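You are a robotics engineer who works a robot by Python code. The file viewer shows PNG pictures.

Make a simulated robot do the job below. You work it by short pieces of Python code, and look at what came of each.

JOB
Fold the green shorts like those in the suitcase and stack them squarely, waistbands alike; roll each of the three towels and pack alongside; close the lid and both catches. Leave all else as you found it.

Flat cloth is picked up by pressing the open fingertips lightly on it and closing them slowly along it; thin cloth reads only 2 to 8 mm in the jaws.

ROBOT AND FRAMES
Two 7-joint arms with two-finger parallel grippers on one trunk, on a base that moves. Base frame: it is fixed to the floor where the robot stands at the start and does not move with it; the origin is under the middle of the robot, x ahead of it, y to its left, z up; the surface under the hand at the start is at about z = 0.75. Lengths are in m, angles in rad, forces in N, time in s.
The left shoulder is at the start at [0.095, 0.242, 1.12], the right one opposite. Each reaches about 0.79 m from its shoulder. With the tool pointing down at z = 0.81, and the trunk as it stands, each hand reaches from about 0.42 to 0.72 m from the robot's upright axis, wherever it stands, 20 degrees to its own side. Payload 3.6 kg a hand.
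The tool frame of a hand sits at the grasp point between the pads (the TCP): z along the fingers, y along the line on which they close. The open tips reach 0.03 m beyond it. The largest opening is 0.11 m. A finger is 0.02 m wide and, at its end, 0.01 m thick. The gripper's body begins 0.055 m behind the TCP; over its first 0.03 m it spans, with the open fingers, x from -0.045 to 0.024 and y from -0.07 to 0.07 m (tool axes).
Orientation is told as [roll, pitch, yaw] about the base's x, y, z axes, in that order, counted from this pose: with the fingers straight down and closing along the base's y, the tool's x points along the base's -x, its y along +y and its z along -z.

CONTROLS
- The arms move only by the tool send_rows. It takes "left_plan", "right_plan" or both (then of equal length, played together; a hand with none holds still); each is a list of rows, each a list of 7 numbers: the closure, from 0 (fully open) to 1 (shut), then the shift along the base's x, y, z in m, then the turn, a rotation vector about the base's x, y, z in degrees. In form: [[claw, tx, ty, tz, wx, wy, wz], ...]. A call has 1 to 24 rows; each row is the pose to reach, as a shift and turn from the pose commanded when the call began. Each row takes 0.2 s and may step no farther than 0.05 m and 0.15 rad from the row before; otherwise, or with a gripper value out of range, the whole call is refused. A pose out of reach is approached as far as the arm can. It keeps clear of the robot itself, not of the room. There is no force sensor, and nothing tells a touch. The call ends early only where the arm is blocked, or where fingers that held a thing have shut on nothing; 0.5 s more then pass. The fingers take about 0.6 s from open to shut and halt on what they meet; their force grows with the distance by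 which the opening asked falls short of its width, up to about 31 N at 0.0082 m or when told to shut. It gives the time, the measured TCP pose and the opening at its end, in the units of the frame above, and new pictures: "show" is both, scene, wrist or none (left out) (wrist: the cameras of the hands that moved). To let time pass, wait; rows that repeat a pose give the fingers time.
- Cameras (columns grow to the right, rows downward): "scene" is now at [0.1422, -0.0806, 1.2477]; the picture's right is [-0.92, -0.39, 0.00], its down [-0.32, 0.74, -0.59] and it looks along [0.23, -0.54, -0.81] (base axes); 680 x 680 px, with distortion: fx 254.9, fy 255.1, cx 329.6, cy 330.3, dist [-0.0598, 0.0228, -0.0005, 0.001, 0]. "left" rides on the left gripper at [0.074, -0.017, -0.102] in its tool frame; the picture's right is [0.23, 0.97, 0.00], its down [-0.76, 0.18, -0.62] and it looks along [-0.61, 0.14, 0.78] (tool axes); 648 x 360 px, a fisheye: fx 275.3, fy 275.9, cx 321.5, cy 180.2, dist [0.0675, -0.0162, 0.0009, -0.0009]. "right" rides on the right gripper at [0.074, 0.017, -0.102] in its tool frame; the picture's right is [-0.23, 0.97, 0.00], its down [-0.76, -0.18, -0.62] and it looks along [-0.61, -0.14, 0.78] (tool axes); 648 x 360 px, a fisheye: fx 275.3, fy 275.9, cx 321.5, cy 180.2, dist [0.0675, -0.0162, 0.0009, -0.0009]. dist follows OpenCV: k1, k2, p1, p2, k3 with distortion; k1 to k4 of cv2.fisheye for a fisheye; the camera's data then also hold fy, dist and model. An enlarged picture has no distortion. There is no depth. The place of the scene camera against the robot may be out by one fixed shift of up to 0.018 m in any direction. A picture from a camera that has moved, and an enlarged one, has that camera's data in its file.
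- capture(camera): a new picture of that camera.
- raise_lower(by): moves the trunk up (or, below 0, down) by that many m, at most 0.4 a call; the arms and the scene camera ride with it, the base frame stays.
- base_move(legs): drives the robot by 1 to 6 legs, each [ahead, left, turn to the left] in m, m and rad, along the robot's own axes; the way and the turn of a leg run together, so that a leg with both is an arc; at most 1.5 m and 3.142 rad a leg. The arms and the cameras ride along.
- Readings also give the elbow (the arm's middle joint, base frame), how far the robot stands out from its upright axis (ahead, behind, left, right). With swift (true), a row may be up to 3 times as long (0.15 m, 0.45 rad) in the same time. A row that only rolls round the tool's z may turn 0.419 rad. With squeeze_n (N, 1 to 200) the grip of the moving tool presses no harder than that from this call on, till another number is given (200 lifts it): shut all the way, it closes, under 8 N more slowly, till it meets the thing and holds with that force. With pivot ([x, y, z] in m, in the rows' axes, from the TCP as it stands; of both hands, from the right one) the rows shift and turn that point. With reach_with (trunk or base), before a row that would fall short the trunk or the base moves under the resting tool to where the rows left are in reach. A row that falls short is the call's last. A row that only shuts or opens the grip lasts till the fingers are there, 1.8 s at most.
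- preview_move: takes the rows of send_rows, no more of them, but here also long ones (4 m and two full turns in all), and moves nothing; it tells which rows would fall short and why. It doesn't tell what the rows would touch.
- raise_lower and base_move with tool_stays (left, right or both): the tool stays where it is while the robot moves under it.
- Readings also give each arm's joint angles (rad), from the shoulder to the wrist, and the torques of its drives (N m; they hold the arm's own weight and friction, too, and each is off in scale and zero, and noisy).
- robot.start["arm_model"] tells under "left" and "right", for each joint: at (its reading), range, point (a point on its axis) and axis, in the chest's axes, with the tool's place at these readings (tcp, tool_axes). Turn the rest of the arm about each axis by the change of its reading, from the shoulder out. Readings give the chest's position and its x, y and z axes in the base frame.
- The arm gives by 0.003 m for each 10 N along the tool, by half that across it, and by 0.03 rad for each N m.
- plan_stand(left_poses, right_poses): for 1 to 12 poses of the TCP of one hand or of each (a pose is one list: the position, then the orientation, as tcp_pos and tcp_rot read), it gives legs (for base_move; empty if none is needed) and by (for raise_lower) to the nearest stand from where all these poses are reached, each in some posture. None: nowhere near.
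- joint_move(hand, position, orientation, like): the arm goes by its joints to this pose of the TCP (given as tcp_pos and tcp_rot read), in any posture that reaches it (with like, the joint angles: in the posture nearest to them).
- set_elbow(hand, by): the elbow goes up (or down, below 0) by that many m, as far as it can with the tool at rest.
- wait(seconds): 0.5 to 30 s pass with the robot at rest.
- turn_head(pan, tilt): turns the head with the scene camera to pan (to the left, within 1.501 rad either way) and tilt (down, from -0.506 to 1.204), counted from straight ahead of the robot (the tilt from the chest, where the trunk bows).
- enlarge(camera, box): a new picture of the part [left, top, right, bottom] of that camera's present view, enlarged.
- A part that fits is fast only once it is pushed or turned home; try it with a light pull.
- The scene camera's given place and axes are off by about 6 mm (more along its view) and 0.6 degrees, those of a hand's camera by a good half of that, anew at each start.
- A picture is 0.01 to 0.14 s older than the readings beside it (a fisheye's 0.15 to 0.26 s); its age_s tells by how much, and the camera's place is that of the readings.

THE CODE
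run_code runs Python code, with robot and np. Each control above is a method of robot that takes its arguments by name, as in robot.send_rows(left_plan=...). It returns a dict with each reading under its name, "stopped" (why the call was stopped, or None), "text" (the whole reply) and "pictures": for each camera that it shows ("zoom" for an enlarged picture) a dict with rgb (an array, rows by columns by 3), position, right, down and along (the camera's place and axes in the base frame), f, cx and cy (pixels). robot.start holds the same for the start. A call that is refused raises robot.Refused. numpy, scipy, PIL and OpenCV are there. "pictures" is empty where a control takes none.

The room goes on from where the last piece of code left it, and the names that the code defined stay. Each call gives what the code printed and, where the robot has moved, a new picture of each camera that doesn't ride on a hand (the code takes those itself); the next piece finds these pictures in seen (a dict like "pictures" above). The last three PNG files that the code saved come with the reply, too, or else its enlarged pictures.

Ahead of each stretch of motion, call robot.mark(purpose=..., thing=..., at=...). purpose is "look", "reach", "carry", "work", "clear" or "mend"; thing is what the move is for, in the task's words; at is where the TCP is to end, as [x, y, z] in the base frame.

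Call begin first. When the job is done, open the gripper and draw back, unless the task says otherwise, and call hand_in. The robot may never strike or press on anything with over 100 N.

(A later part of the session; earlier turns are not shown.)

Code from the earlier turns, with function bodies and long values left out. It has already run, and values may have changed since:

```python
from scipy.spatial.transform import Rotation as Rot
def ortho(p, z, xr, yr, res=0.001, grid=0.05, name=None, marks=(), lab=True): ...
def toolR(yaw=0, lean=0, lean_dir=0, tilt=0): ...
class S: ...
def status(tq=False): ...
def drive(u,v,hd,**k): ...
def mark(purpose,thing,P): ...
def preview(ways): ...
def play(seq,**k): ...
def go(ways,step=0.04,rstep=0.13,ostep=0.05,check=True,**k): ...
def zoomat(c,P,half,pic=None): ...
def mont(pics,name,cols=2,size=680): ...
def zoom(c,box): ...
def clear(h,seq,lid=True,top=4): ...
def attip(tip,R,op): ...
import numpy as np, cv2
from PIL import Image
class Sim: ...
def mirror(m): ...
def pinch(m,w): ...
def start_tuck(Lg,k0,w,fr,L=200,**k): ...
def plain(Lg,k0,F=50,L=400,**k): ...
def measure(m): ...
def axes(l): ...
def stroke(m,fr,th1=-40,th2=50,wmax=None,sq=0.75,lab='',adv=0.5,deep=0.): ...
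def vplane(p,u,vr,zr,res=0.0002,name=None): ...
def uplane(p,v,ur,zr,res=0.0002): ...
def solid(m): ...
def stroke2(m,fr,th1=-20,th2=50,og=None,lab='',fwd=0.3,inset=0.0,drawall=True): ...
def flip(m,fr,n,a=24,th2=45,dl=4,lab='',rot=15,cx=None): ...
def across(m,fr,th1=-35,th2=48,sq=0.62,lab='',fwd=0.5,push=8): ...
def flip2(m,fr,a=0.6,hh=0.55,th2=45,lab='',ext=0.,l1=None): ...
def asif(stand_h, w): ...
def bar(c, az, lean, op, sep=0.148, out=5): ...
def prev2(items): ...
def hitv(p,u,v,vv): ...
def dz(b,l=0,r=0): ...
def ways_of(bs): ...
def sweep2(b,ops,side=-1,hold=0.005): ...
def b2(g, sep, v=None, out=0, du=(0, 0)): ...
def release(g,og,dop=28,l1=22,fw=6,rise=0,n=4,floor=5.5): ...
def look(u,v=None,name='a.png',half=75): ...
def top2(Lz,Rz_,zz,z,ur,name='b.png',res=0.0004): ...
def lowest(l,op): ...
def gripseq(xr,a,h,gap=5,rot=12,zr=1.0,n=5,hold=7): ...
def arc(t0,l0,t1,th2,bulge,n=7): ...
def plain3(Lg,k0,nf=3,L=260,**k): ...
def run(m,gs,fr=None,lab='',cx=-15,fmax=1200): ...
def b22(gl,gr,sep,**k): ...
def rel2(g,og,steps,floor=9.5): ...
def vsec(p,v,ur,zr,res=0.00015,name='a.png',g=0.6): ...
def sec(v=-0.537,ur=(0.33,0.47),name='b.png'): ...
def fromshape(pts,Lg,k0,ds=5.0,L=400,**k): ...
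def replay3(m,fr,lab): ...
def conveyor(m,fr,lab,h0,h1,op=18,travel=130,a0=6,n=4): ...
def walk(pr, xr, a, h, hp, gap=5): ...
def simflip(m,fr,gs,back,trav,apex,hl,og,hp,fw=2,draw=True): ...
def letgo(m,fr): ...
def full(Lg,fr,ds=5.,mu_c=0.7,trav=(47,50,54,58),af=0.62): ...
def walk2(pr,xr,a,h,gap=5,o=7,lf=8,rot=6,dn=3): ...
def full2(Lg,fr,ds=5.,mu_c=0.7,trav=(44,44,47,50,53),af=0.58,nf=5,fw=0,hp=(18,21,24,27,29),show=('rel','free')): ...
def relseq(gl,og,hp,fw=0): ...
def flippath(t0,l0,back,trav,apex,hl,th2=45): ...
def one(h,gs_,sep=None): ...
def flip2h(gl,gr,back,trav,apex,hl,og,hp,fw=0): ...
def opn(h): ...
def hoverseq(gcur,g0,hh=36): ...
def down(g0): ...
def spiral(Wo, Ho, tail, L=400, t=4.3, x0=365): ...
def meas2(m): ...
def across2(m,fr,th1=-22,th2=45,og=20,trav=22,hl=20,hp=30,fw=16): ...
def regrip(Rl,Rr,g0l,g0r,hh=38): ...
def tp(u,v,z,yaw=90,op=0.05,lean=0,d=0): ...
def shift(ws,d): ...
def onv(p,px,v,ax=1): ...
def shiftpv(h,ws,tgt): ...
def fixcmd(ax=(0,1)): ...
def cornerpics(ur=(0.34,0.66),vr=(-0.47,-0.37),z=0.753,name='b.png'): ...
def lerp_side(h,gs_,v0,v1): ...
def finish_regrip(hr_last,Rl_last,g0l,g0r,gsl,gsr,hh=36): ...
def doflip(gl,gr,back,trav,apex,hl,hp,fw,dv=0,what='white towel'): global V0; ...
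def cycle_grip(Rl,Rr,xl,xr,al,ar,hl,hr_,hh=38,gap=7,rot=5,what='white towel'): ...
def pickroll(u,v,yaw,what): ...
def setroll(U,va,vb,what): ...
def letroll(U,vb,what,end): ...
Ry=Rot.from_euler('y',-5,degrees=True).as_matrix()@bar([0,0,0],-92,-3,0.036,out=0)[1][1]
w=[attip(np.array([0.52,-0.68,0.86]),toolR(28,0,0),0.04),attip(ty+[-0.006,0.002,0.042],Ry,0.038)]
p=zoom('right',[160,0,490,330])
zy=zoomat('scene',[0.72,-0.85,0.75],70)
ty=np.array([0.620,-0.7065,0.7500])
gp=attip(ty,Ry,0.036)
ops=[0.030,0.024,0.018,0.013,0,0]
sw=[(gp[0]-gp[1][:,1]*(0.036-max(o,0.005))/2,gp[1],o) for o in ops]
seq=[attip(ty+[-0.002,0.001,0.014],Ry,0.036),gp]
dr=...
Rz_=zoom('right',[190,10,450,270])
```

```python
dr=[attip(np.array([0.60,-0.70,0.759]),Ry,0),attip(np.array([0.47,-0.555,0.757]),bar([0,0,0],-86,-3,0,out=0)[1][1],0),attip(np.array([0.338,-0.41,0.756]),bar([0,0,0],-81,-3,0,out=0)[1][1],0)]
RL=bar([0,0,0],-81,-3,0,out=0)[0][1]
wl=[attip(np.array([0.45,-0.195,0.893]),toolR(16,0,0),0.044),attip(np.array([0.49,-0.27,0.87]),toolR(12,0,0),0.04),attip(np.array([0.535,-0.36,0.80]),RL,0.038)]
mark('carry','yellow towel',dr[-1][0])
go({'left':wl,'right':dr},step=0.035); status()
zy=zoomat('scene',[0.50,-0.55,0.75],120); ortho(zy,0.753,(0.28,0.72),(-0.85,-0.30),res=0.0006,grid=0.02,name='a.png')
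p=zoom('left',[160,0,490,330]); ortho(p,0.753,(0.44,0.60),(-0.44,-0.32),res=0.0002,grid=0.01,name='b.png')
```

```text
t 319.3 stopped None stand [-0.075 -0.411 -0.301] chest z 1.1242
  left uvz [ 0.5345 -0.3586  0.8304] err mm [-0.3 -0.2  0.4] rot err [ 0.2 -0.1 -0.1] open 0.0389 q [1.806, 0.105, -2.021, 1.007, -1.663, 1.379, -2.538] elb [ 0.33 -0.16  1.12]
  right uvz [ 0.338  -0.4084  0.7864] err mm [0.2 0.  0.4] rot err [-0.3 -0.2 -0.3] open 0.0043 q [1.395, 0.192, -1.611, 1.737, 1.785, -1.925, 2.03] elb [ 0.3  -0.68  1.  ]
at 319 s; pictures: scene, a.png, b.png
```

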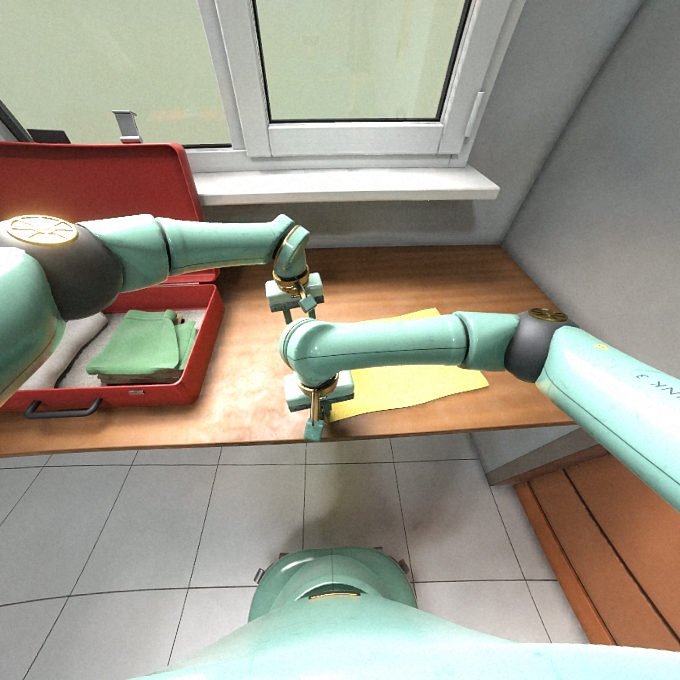

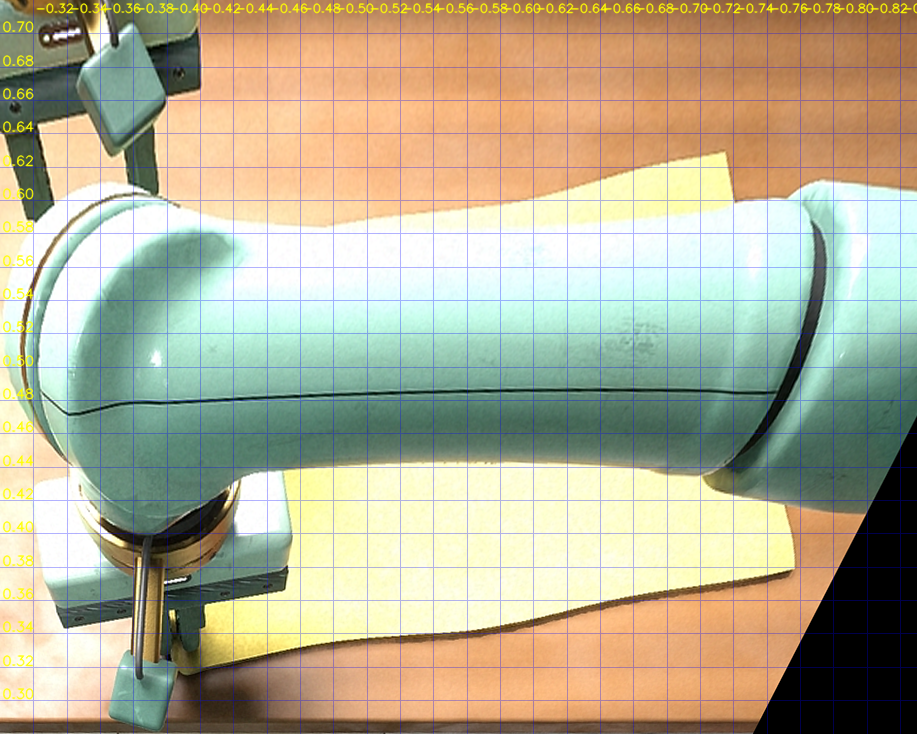

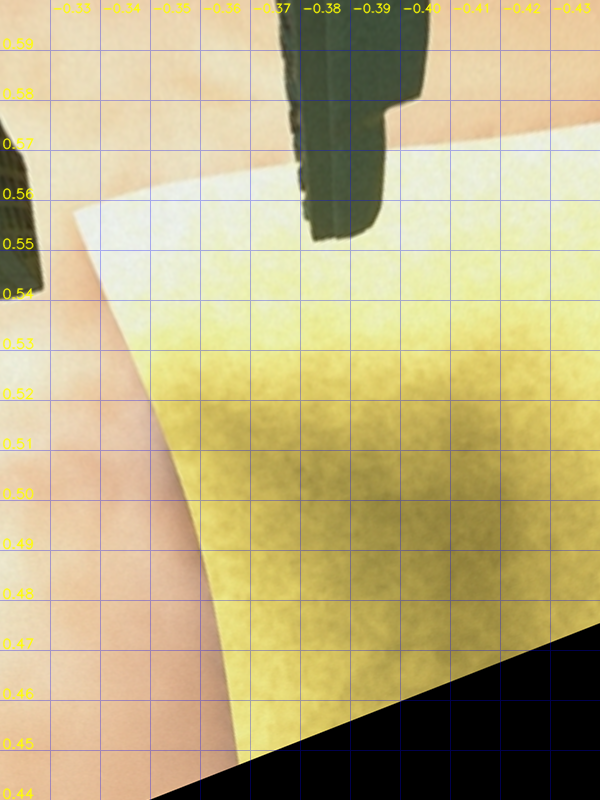

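```python
RL=bar([0,0,0],-77,-3,0,out=0)[0][1]; tl=np.array([0.5395,-0.357,0.7483]); gp=attip(tl,RL,0.036)
sw=[(gp[0]-gp[1][:,1]*(0.036-max(o,0.005))/2,gp[1],o) for o in ops]
seq=[attip(tl+[0,0.001,0.02],RL,0.037),gp]
SP=0.207
lift=[bar([0.443,-0.395,0.79],-79.6,-5,0,sep=SP,out=0),bar([0.455,-0.42,0.87],-76,-12,0,sep=SP,out=0),bar([0.505,-0.445,1.0],-58,-25,0,sep=SP,out=0),bar([0.59,-0.435,1.12],-27,-40,0,sep=SP,out=0),bar([0.68,-0.4125,1.175],0,-50,0,sep=SP,out=0)]
rr=S.cmd['right']; print(preview({'left':seq+sw+[b[0] for b in lift],'right':[(rr[0],rr[1],0)]*8+[b[1] for b in lift]}))
for h,i in(('left',0),('right',1)): print(clear(h,[b[i] for b in lift]))
mark('reach','yellow towel',gp[0])
play({'left':seq}); status(); play({'left':sw}); status()
Lz=zoom('left',[190,10,450,270]); mont([Lz],'a.png',cols=1,size=600)
```

```text
every row is in reach
[('finger-table', 0.0391, 0), ('body-table', 0.1132, 0), ('body-sill', 0.1366, 2), ('finger-sill', 0.1415, 3)]
[('finger-table', 0.0391, 0), ('body-table', 0.1132, 0), ('finger-sill', 0.1589, 4), ('cam-table', 0.1618, 0)]
t 320.2 stopped None stand [-0.075 -0.411 -0.186] chest z 1.1245
  left uvz [ 0.5393 -0.3553  0.7825] err mm [0.1 0.2 4.2] rot err [ 0.4 -0.2 -0.1] open 0.0358 q [1.696, 0.061, -2.032, 0.88, -1.676, 1.316, -2.506] elb [ 0.33 -0.18  1.08]
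  right uvz [ 0.337  -0.4083  0.7862] err mm [-0.7  0.2  0.2] rot err [-0.3 -0.2 -0.3] open 0.0043 q [1.391, 0.192, -1.611, 1.737, 1.784, -1.923, 2.028] elb [ 0.3  -0.68  1.  ]
t 321.6 stopped None stand [-0.075 -0.411 -0.301] chest z 1.1242
  left uvz [ 0.5431 -0.3691  0.7823] err mm [0.5 1.4 3.2] rot err [0.2 0.2 0.3] open 0.0043 q [1.679, 0.003, -2.025, 0.791, -1.662, 1.342, -2.538] elb [ 0.33 -0.19  1.08]
  right uvz [ 0.3371 -0.4082  0.7862] err mm [-0.6  0.2  0.2] rot err [-0.3 -0.2 -0.3] open 0.0043 q [1.393, 0.192, -1.611, 1.737, 1.784, -1.923, 2.03] elb [ 0.3  -0.68  1.  ]
at 322 s; pictures: scene, a.png
```

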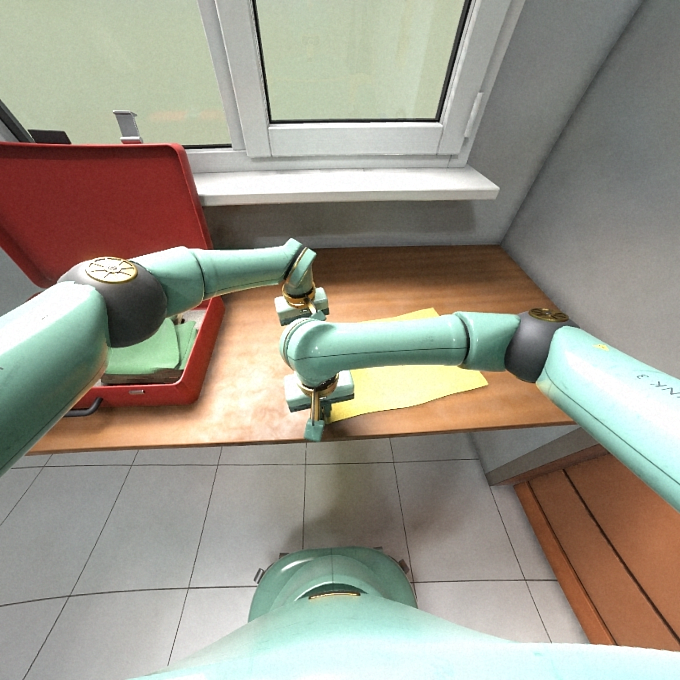

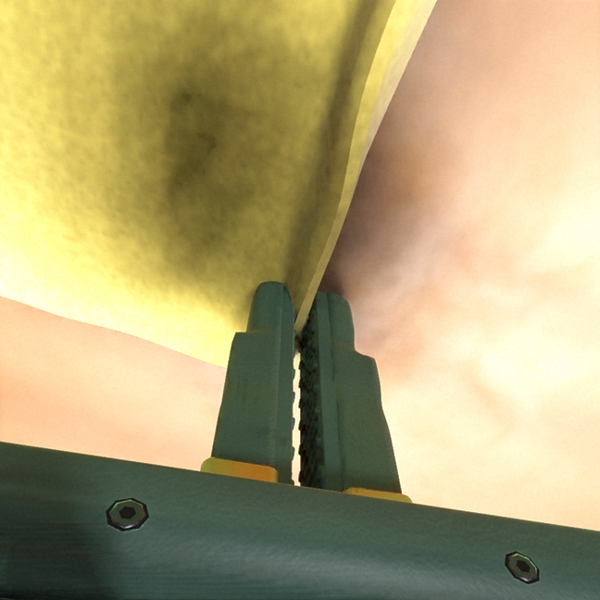

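```python
V0=-0.4125
lift[-1]=bar([0.69,V0,1.165],0,-50,0,sep=SP,out=0)
mark('carry','yellow towel',bar([0.338,V0,0.768],0,-10,0,sep=SP,out=0)[1][0])
go(ways_of(lift),step=0.04); status()
zw=zoomat('scene',[0.68,-0.41,0.95],125); Image.fromarray(zw['rgb']).resize((800,800)).save('a.png')
```

```text
t 326.2 stopped None stand [-0.075 -0.411 -0.301] chest z 1.1243
  left uvz [ 0.6674 -0.3093  1.1834] err mm [ 0.4 -0.3 -0.9] rot err [-0.2 -0.  -0.1] open 0.0041 q [2.292, 0.204, -1.904, 1.004, -2.016, 1.227, -1.016] elb [ 0.29 -0.13  1.26]
  right uvz [ 0.6673 -0.5167  1.1838] err mm [ 0.3 -0.7 -0.5] rot err [-0.2 -0.2 -0.2] open 0.0041 q [1.876, 0.154, -1.004, 1.0, 1.253, -1.731, -0.367] elb [ 0.33 -0.68  1.17]
at 327 s; pictures: scene, a.png
```

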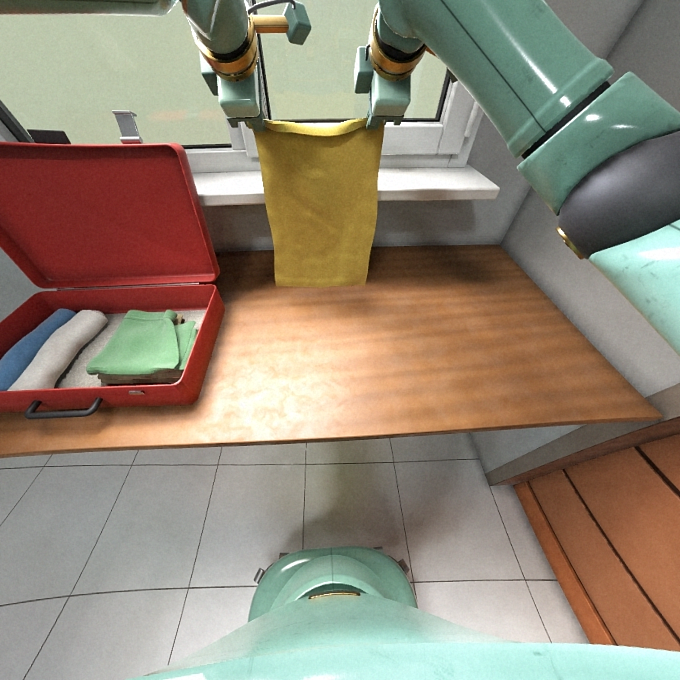

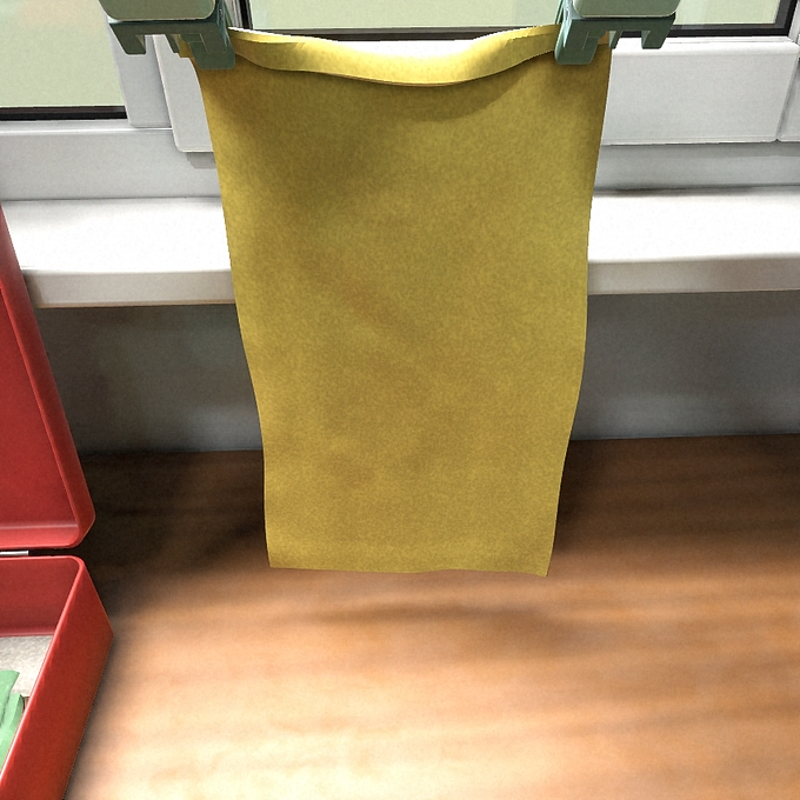

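```python
lay=[(0.699,1.148,-51),(0.70,1.135,-51),(0.692,1.115,-51),(0.666,1.095,-50),(0.55,0.985,-42),(0.43,0.865,-28),(0.36,0.79,-18),(0.338,0.768,-10)]
LW=ways_of([bar([u,V0,z],0,l,0,sep=SP,out=0) for u,z,l in lay]); print(preview(LW))
go(LW,step=0.035); status()
Lz,Rz_,zz=look(0.50,half=110); ortho(zz,0.753,(0.28,0.75),(-0.58,-0.24),res=0.0005,grid=0.02,name='b.png')
```

```text
every row is in reach
t 333.6 stopped None stand [-0.075 -0.411 -0.301] chest z 1.1248
  left uvz [ 0.3328 -0.3099  0.7977] err mm [ 0.  -0.9  0.2] rot err [-0.  -0.  -0.1] open 0.004 q [1.883, 0.429, -2.173, 2.128, -2.356, 1.279, -0.098] elb [ 0.31 -0.06  1.13]
  right uvz [ 0.3321 -0.5158  0.7978] err mm [-0.6  0.2  0.3] rot err [-0.  -0.1 -0.2] open 0.0041 q [1.157, 0.576, -1.382, 2.133, 1.564, -2.065, 0.579] elb [ 0.24 -0.8   0.96]
at 334 s; pictures: scene, a.png, b.png
```

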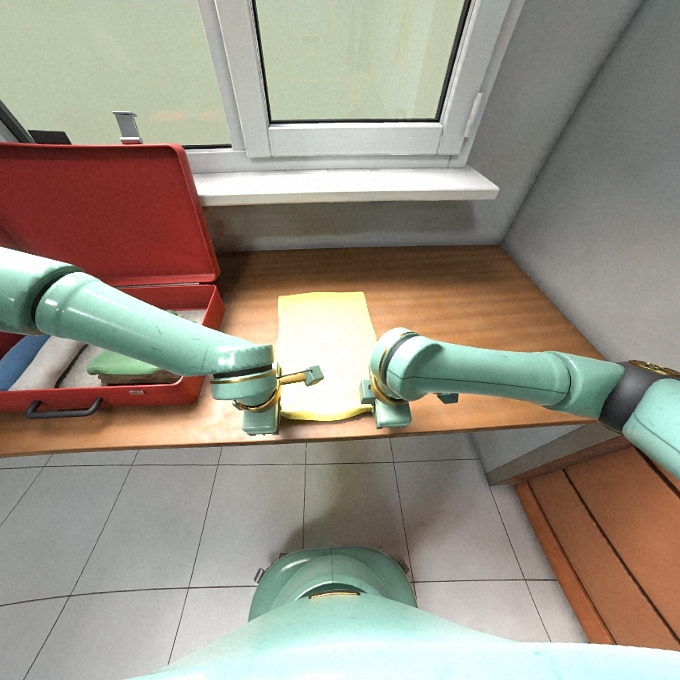

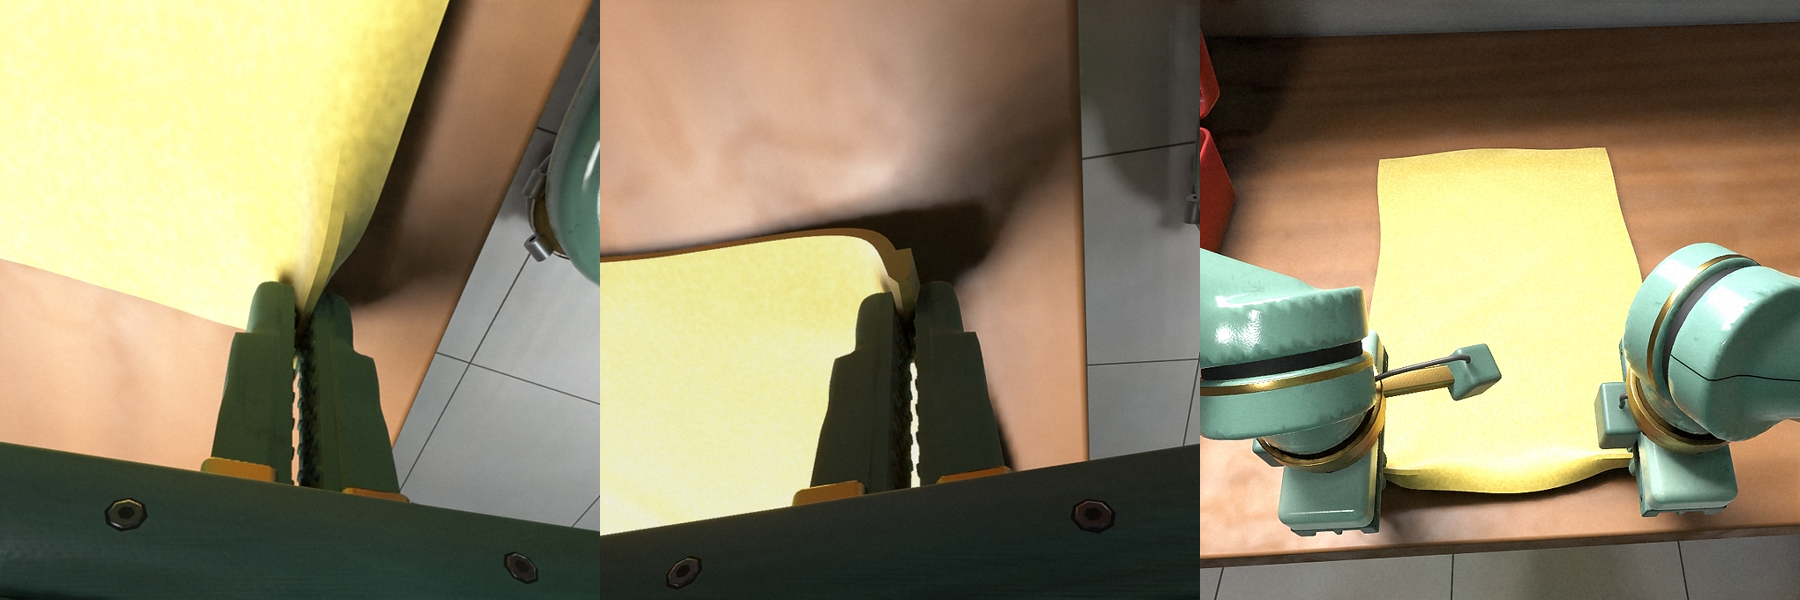

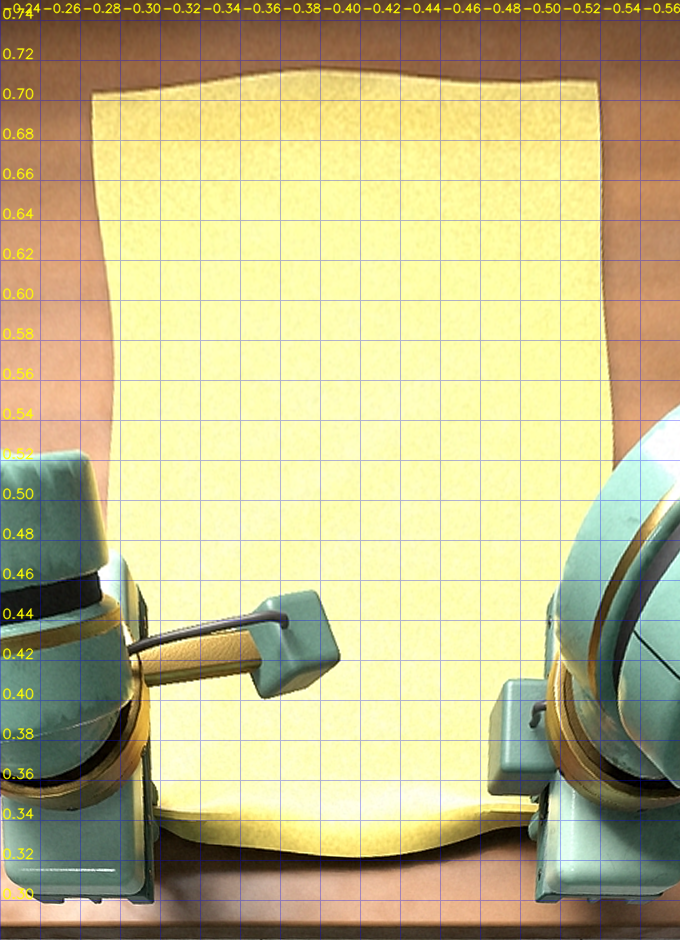

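```python
P=[np.array(g,float) for g in[(337,26,-3,0),(338,34,5,0),(343,38,13,0),(351,38,21,0),(360,33,29,0),(369,27,37,0),(376,21,43,0),(380,17.5,46,0)]]
vs=V0-0.006*np.clip((np.arange(8)-1)/5,0,1); SPF=0.209
W_=ways_of([b2(g,SPF,v=v) for g,v in zip(P,vs)]); V0=float(vs[-1])
R_=rel2(P[-1],4,[(2,1,38,0),(5,2,30,14),(9,1,22,24),(12,-2,13.5,34),(15,-6.5,5,40)])
W2=ways_of([b2(g,SPF) for g in R_]); W_={h:W_[h]+W2[h] for h in W_}; pv=preview(W_); print(pv); assert 'every' in pv
mark('work','yellow towel',b2(P[-1],SPF)[1][0])
play(W_); status()
Lz,Rz_,zz=look(0.38); top2(Lz,Rz_,zz,0.76,(0.32,0.44))
```

```text
every row is in reach
t 336.8 stopped None stand [-0.075 -0.411 -0.301] chest z 1.1241
  left uvz [ 0.4156 -0.3146  0.7909] err mm [-0.6 -0.6 -0.1] rot err [-0.1 -0.2  0.2] open 0.04 q [1.857, 0.337, -2.135, 1.604, -1.761, 1.244, -0.726] elb [ 0.32 -0.09  1.13]
  right uvz [ 0.4163 -0.5226  0.7928] err mm [0.1 0.4 0.8] rot err [ 0.1 -0.3  0.1] open 0.04 q [1.267, 0.459, -1.304, 1.621, 1.864, -2.025, 0.195] elb [ 0.27 -0.77  0.98]
at 337 s; pictures: scene, a.png, b.png
```

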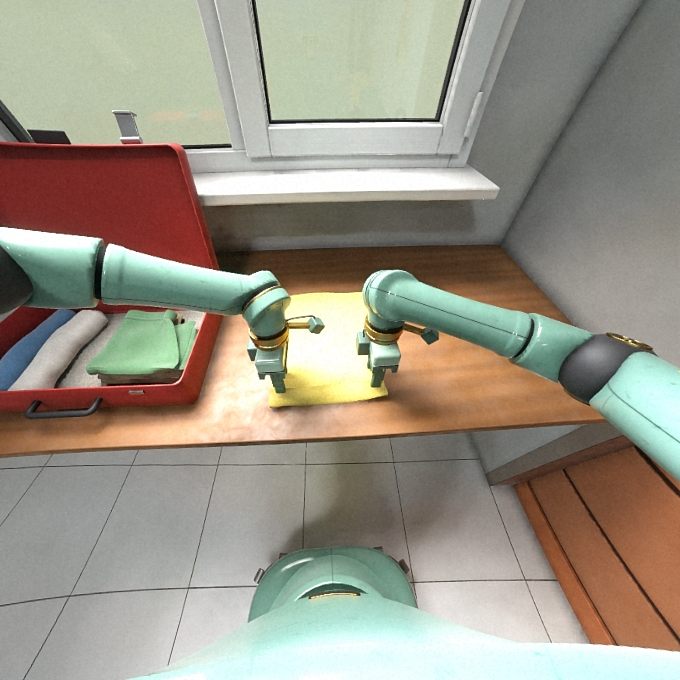

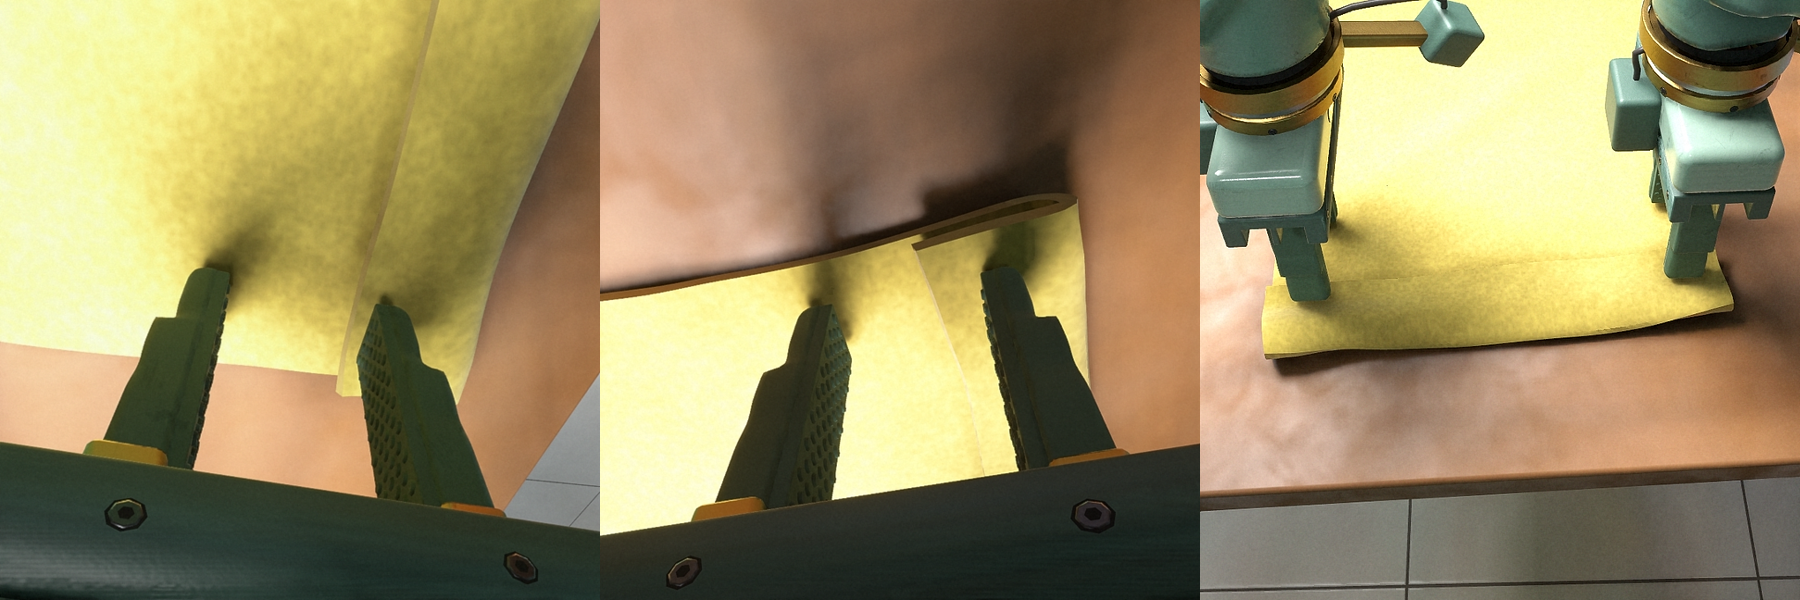

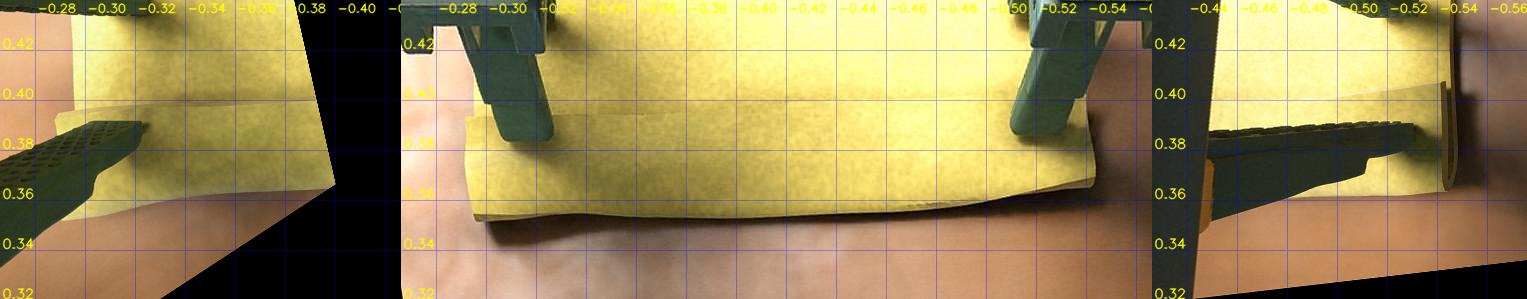

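```python
SEP=0.18
g0r,gsr=gripseq(360,29,4.0,gap=6,rot=14,n=6); g0l,gsl=gripseq(357,28,3.5,gap=6,rot=14,n=6)
hr=hoverseq(R_[-1],g0r,32); hl_=hoverseq(R_[-1],g0l,32)
wr=lerp_side('right',hr,V0-SPF/2,V0-SEP/2)['right']+one('right',down(g0r))['right']
wl=[b2(R_[-1],SPF)[0]]*(len(wr)-2)+lerp_side('left',hl_,V0+SPF/2,V0+SEP/2)['left']+one('left',down(g0l))['left']
wr+=[wr[-1]]*(len(wl)-len(wr))
W_={'left':wl+one('left',gsl)['left'],'right':wr+one('right',gsr)['right']}; pv=preview(W_); print(len(W_['left']),pv); assert 'every' in pv
mark('work','yellow towel',b2(gsr[-1],SEP)[1][0])
play(W_); status(); print(gsl[-1],gsr[-1])
Lz,Rz_,zz=look(0.38)
```

```text
19 every row is in reach
t 340.8 stopped None stand [-0.075 -0.411 -0.186] chest z 1.1252
  left uvz [ 0.3851 -0.3298  0.7856] err mm [-1.  -1.3  1.9] rot err [-0.   0.   0.2] open 0.0067 q [1.833, 0.309, -2.128, 1.637, -1.733, 1.264, -0.693] elb [ 0.32 -0.1   1.12]
  right uvz [ 0.3888 -0.5075  0.7878] err mm [-1.   1.   2.6] rot err [ 0.2 -0.2 -0. ] open 0.0074 q [1.262, 0.442, -1.342, 1.656, 1.915, -2.028, 0.265] elb [ 0.27 -0.76  0.98]
[np.float64(381.5412527452223), np.float64(5.035786737021317), np.float64(8.805571092265193), 0] [np.float64(385.5365663848508), np.float64(5.504606374765937), np.float64(8.289406862500357), 0]
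at 341 s; pictures: scene, a.png
```

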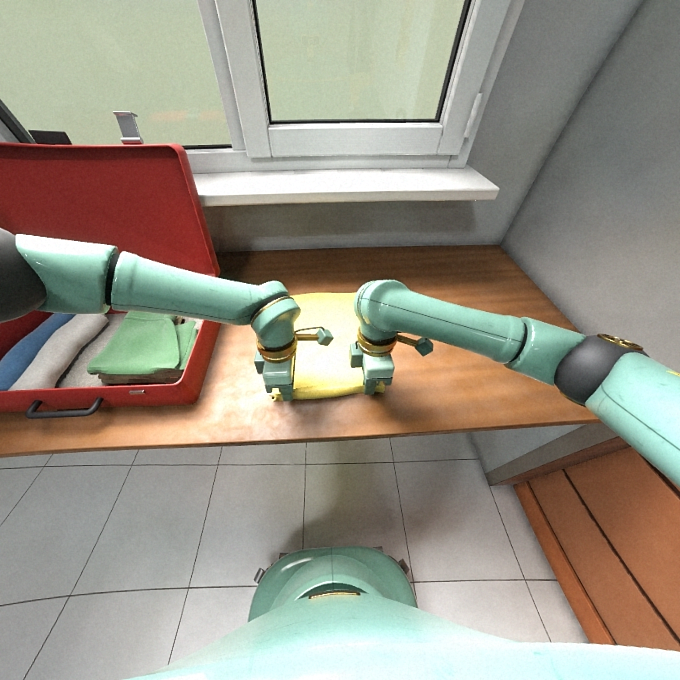

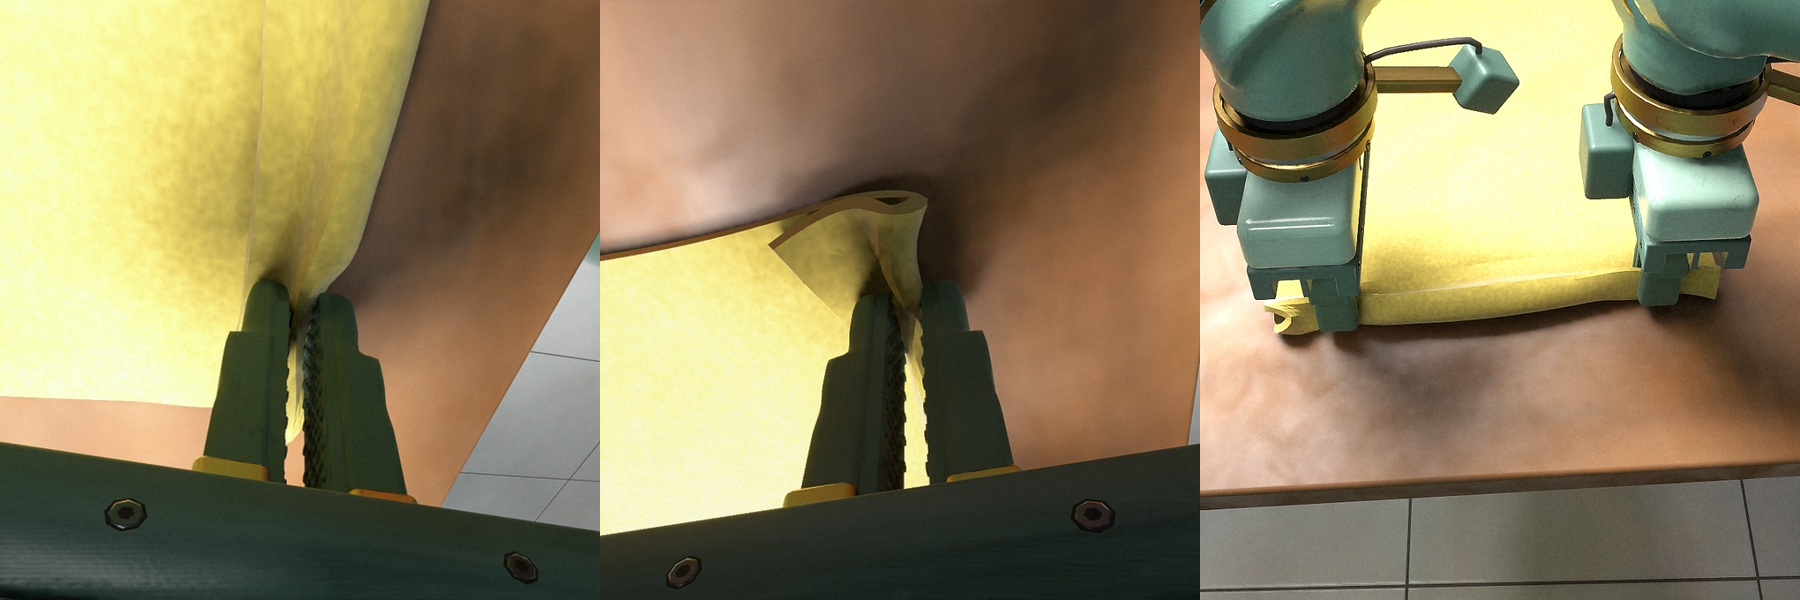

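```python
P=[np.array(g,float) for g in[(374,12,12,0),(364,22,16,0),(358,32,21,0),(360,41,27,0),(370,42,34,0),(381,36,40,0),(388,26,44,0),(395,21,45,0),(402,19,45,0)]]
du=[-2,-2,-1.5,-1,-1,0,0,0,0]
W_=ways_of([b22(g+[d,0,0,0],g+[-d,0,0,0],SEP) for g,d in zip(P,du)]); pv=preview(W_); print(pv); assert 'every' in pv
mark('work','yellow towel',b2(P[-1],SEP)[1][0])
play(W_); status()
Lz,Rz_,zz=look(0.38)
a=zoomat('scene',[0.40,-0.305,0.765],22); b=zoom('left',[250,40,390,180]); c=zoom('right',[260,40,400,180]); mont([a,b,c],'b.png',cols=3,size=600)
```

```text
every row is in reach
t 343.2 stopped None stand [-0.075 -0.411 -0.301] chest z 1.1248
  left uvz [ 0.423  -0.3296  0.7885] err mm [-0.2 -1.1 -0.7] rot err [-0.1 -0.   0.1] open 0.0065 q [1.593, -0.094, -2.304, 0.496, -1.426, 2.231, -1.904] elb [ 0.32 -0.22  1.04]
  right uvz [ 0.4231 -0.5083  0.7904] err mm [-0.2  0.2  0.2] rot err [-0.2 -0.1 -0. ] open 0.0065 q [1.426, 0.019, -1.545, 0.562, 2.798, -2.548, 0.038] elb [ 0.31 -0.63  1.01]
at 343 s; pictures: scene, a.png, b.png
```

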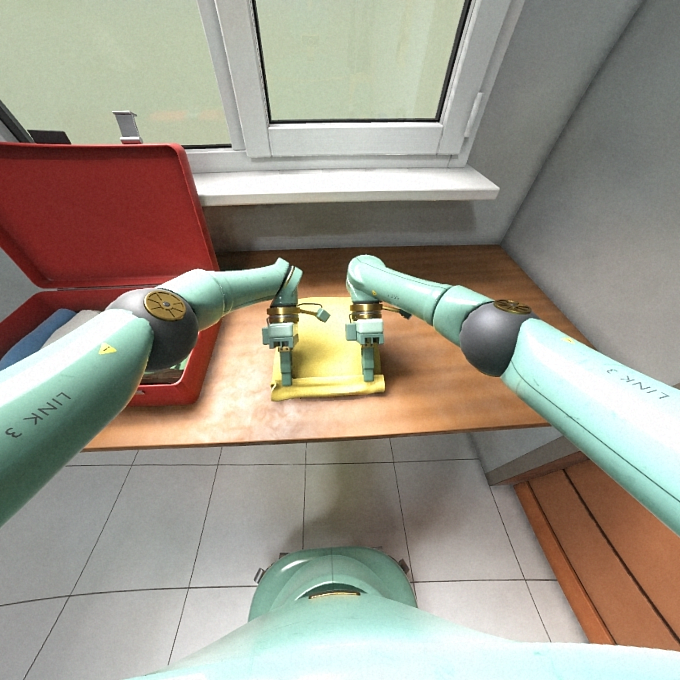

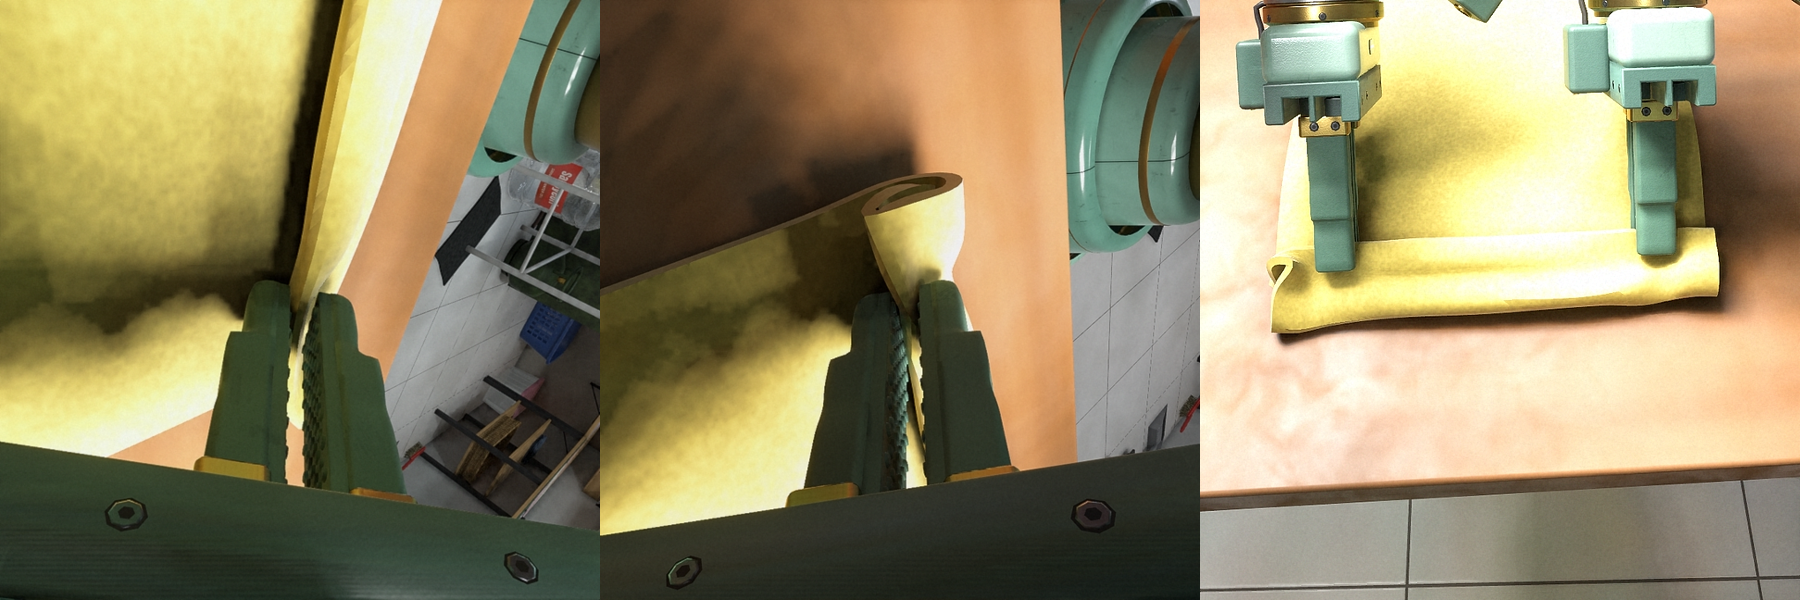

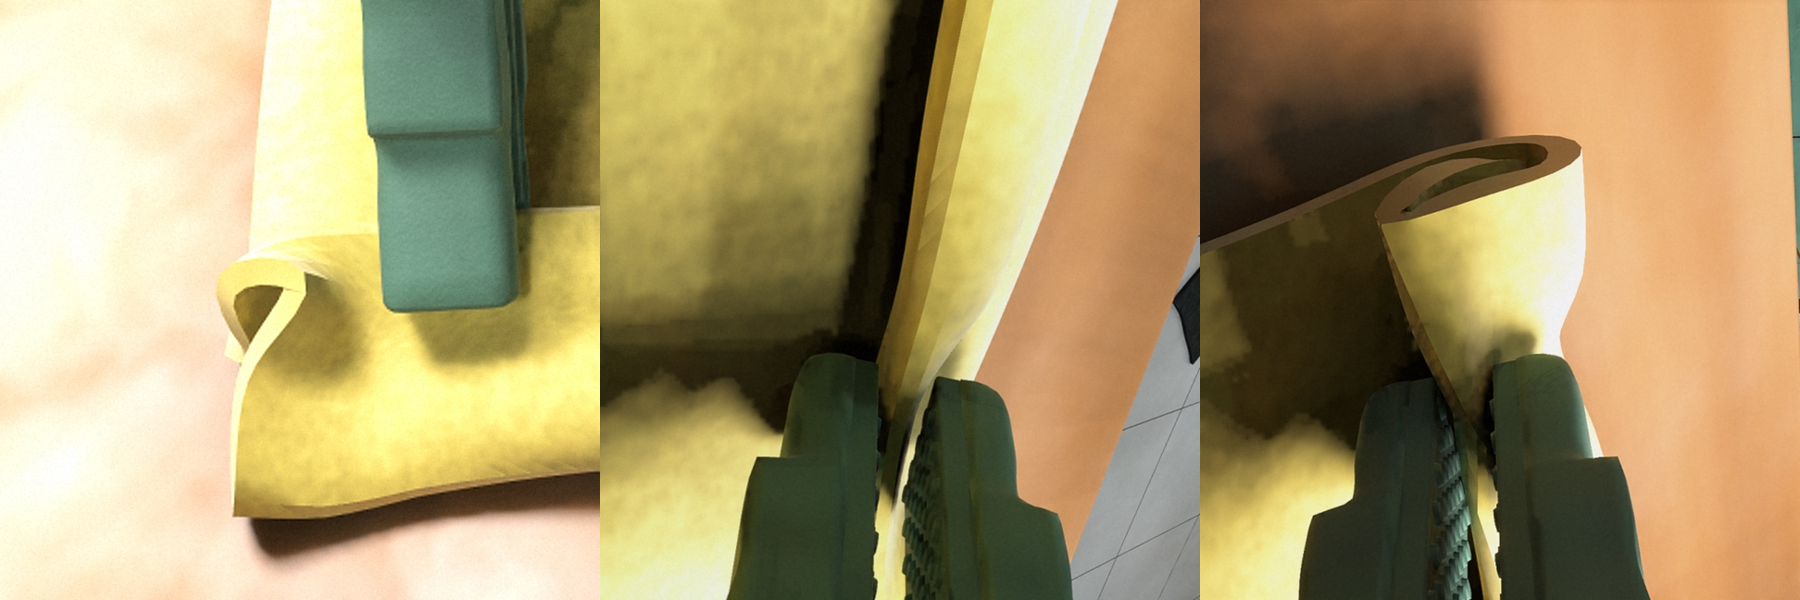

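```python
Rl,_=relseq(P[-1],6,14.5,fw=2); Rr=Rl
play({**one('left',Rl),**one('right',Rr)}); status()
Lz,Rz_,zz=look(0.39); top2(Lz,Rz_,zz,0.76,(0.34,0.46))
```

```text
t 344.6 stopped None stand [-0.075 -0.411 -0.301] chest z 1.1237
  left uvz [ 0.4233 -0.3292  0.7913] err mm [-0.6 -0.7 -0.7] rot err [-0.   0.   0.1] open 0.0405 q [1.826, 0.305, -2.089, 1.557, -1.799, 1.285, -0.733] elb [ 0.32 -0.1   1.12]
  right uvz [ 0.4239 -0.5081  0.7936] err mm [0.  0.4 0.6] rot err [ 0.2 -0.3 -0.1] open 0.0403 q [1.328, 0.424, -1.377, 1.583, 1.854, -1.948, 0.182] elb [ 0.29 -0.76  1.  ]
at 345 s; pictures: scene, a.png, b.png
```

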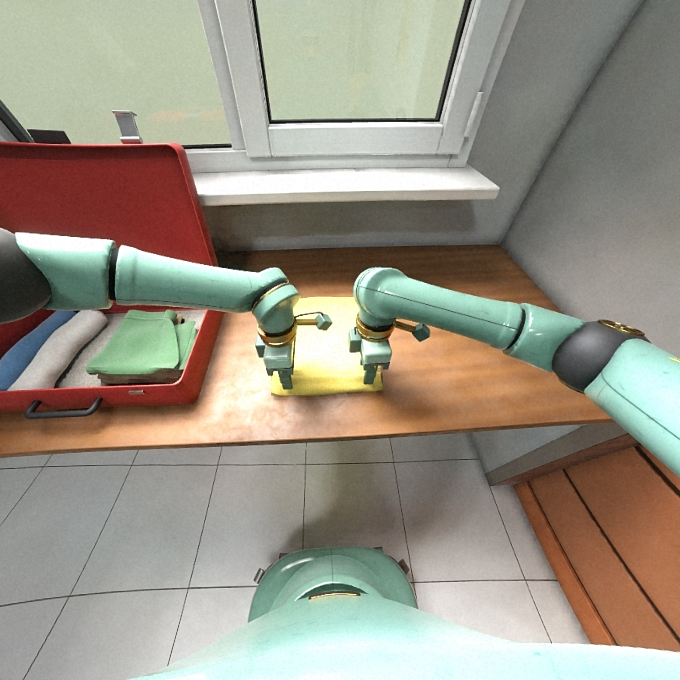

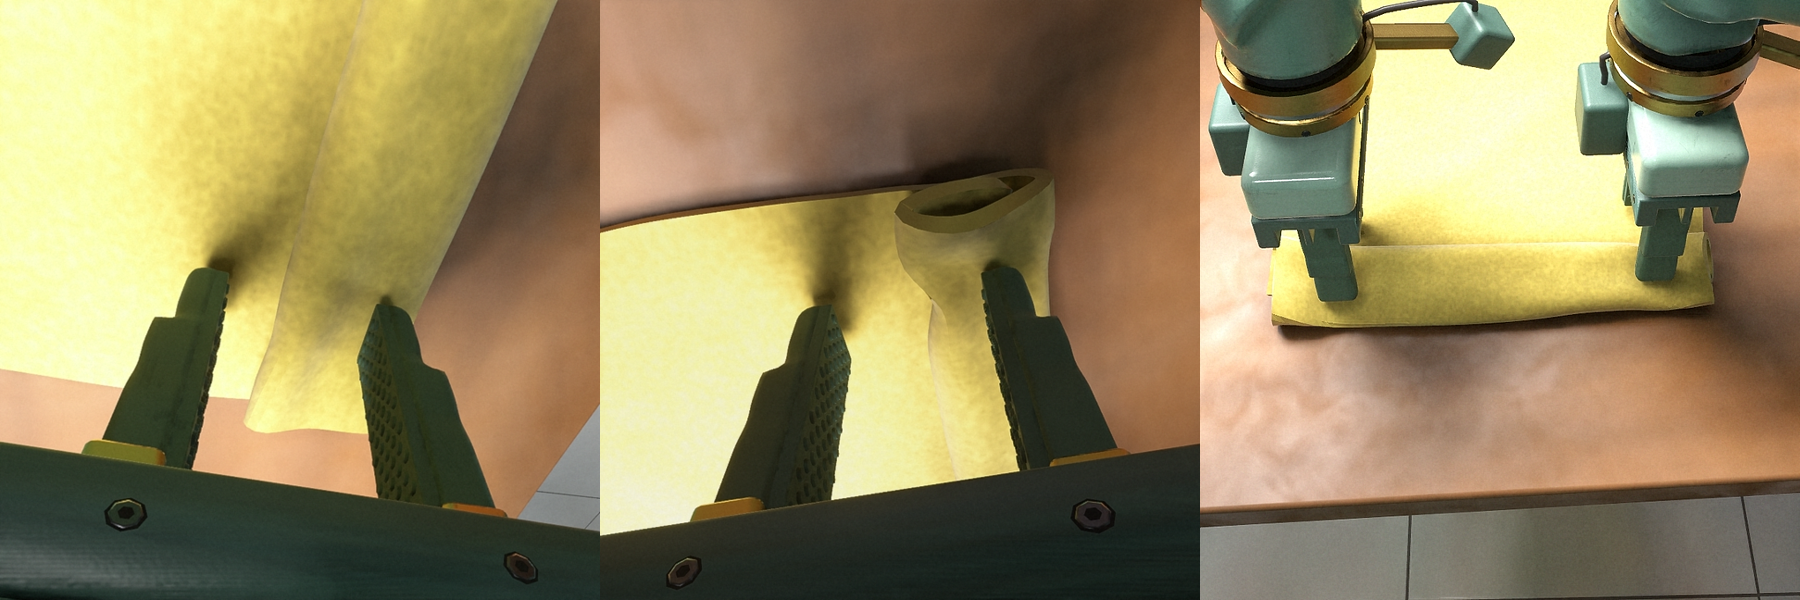

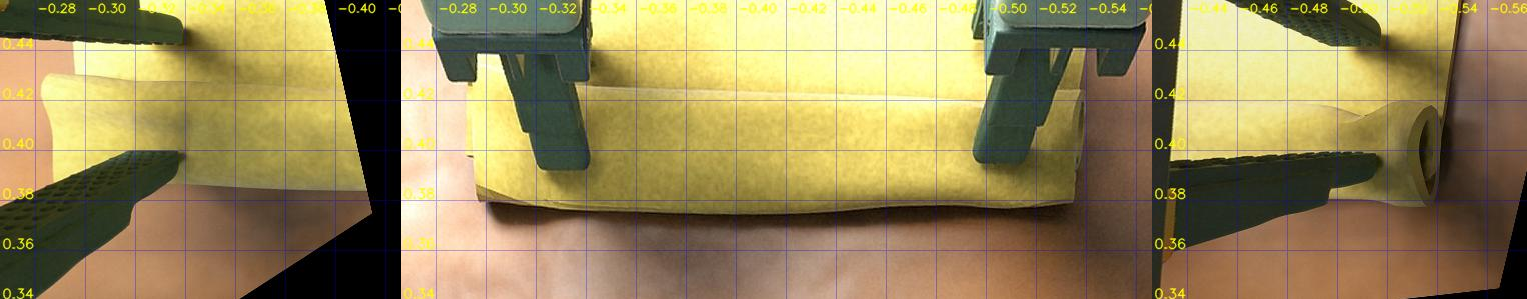

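```python
gsl,gsr=cycle_grip(Rl,Rr,379,375,28,28,6.5,7.5,hh=35,gap=7,rot=6,what='yellow towel')
Lz,Rz_,zz=look(0.39,name='c.png')
assert opn('left')>4 and opn('right')>4
Rl,Rr=doflip(gsl[-1],gsr[-1],(45,42),(45,46),37,20,18,1,what='yellow towel')
Lz,Rz_,zz=look(0.39); top2(Lz,Rz_,zz,0.762,(0.34,0.46))
```

```text
t 348.7 stopped None stand [-0.075 -0.411 -0.301] chest z 1.1247
  left uvz [ 0.4003 -0.3296  0.7879] err mm [-1.7 -1.1  1.6] rot err [-0.2  0.   0.1] open 0.0085 q [1.859, 0.33, -2.143, 1.745, -1.972, 1.185, -0.461] elb [ 0.32 -0.09  1.13]
  right uvz [ 0.3962 -0.5078  0.7901] err mm [-1.2  0.7  1.9] rot err [ 0.3 -0.3  0.2] open 0.0085 q [1.295, 0.496, -1.426, 1.806, 1.667, -1.881, 0.304] elb [ 0.27 -0.78  0.99]
[399.  20.  45.   0.] [399.  20.  45.   0.] every row is in reach
t 351.8 stopped None stand [-0.075 -0.411 -0.301] chest z 1.1237
  left uvz [ 0.4195 -0.3291  0.7956] err mm [-0.1 -0.6  0.1] rot err [-0.1  0.  -0.1] open 0.0416 q [1.826, 0.321, -2.068, 1.585, -1.826, 1.307, -0.724] elb [ 0.32 -0.1   1.12]
  right uvz [ 0.4204 -0.5084  0.7964] err mm [ 0.8  0.1 -0.1] rot err [ 0.2 -0.2 -0. ] open 0.0414 q [1.396, 0.44, -1.466, 1.606, 1.88, -1.874, 0.176] elb [ 0.29 -0.76  1.01]
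at 352 s; pictures: scene, c.png, a.png, b.png
```

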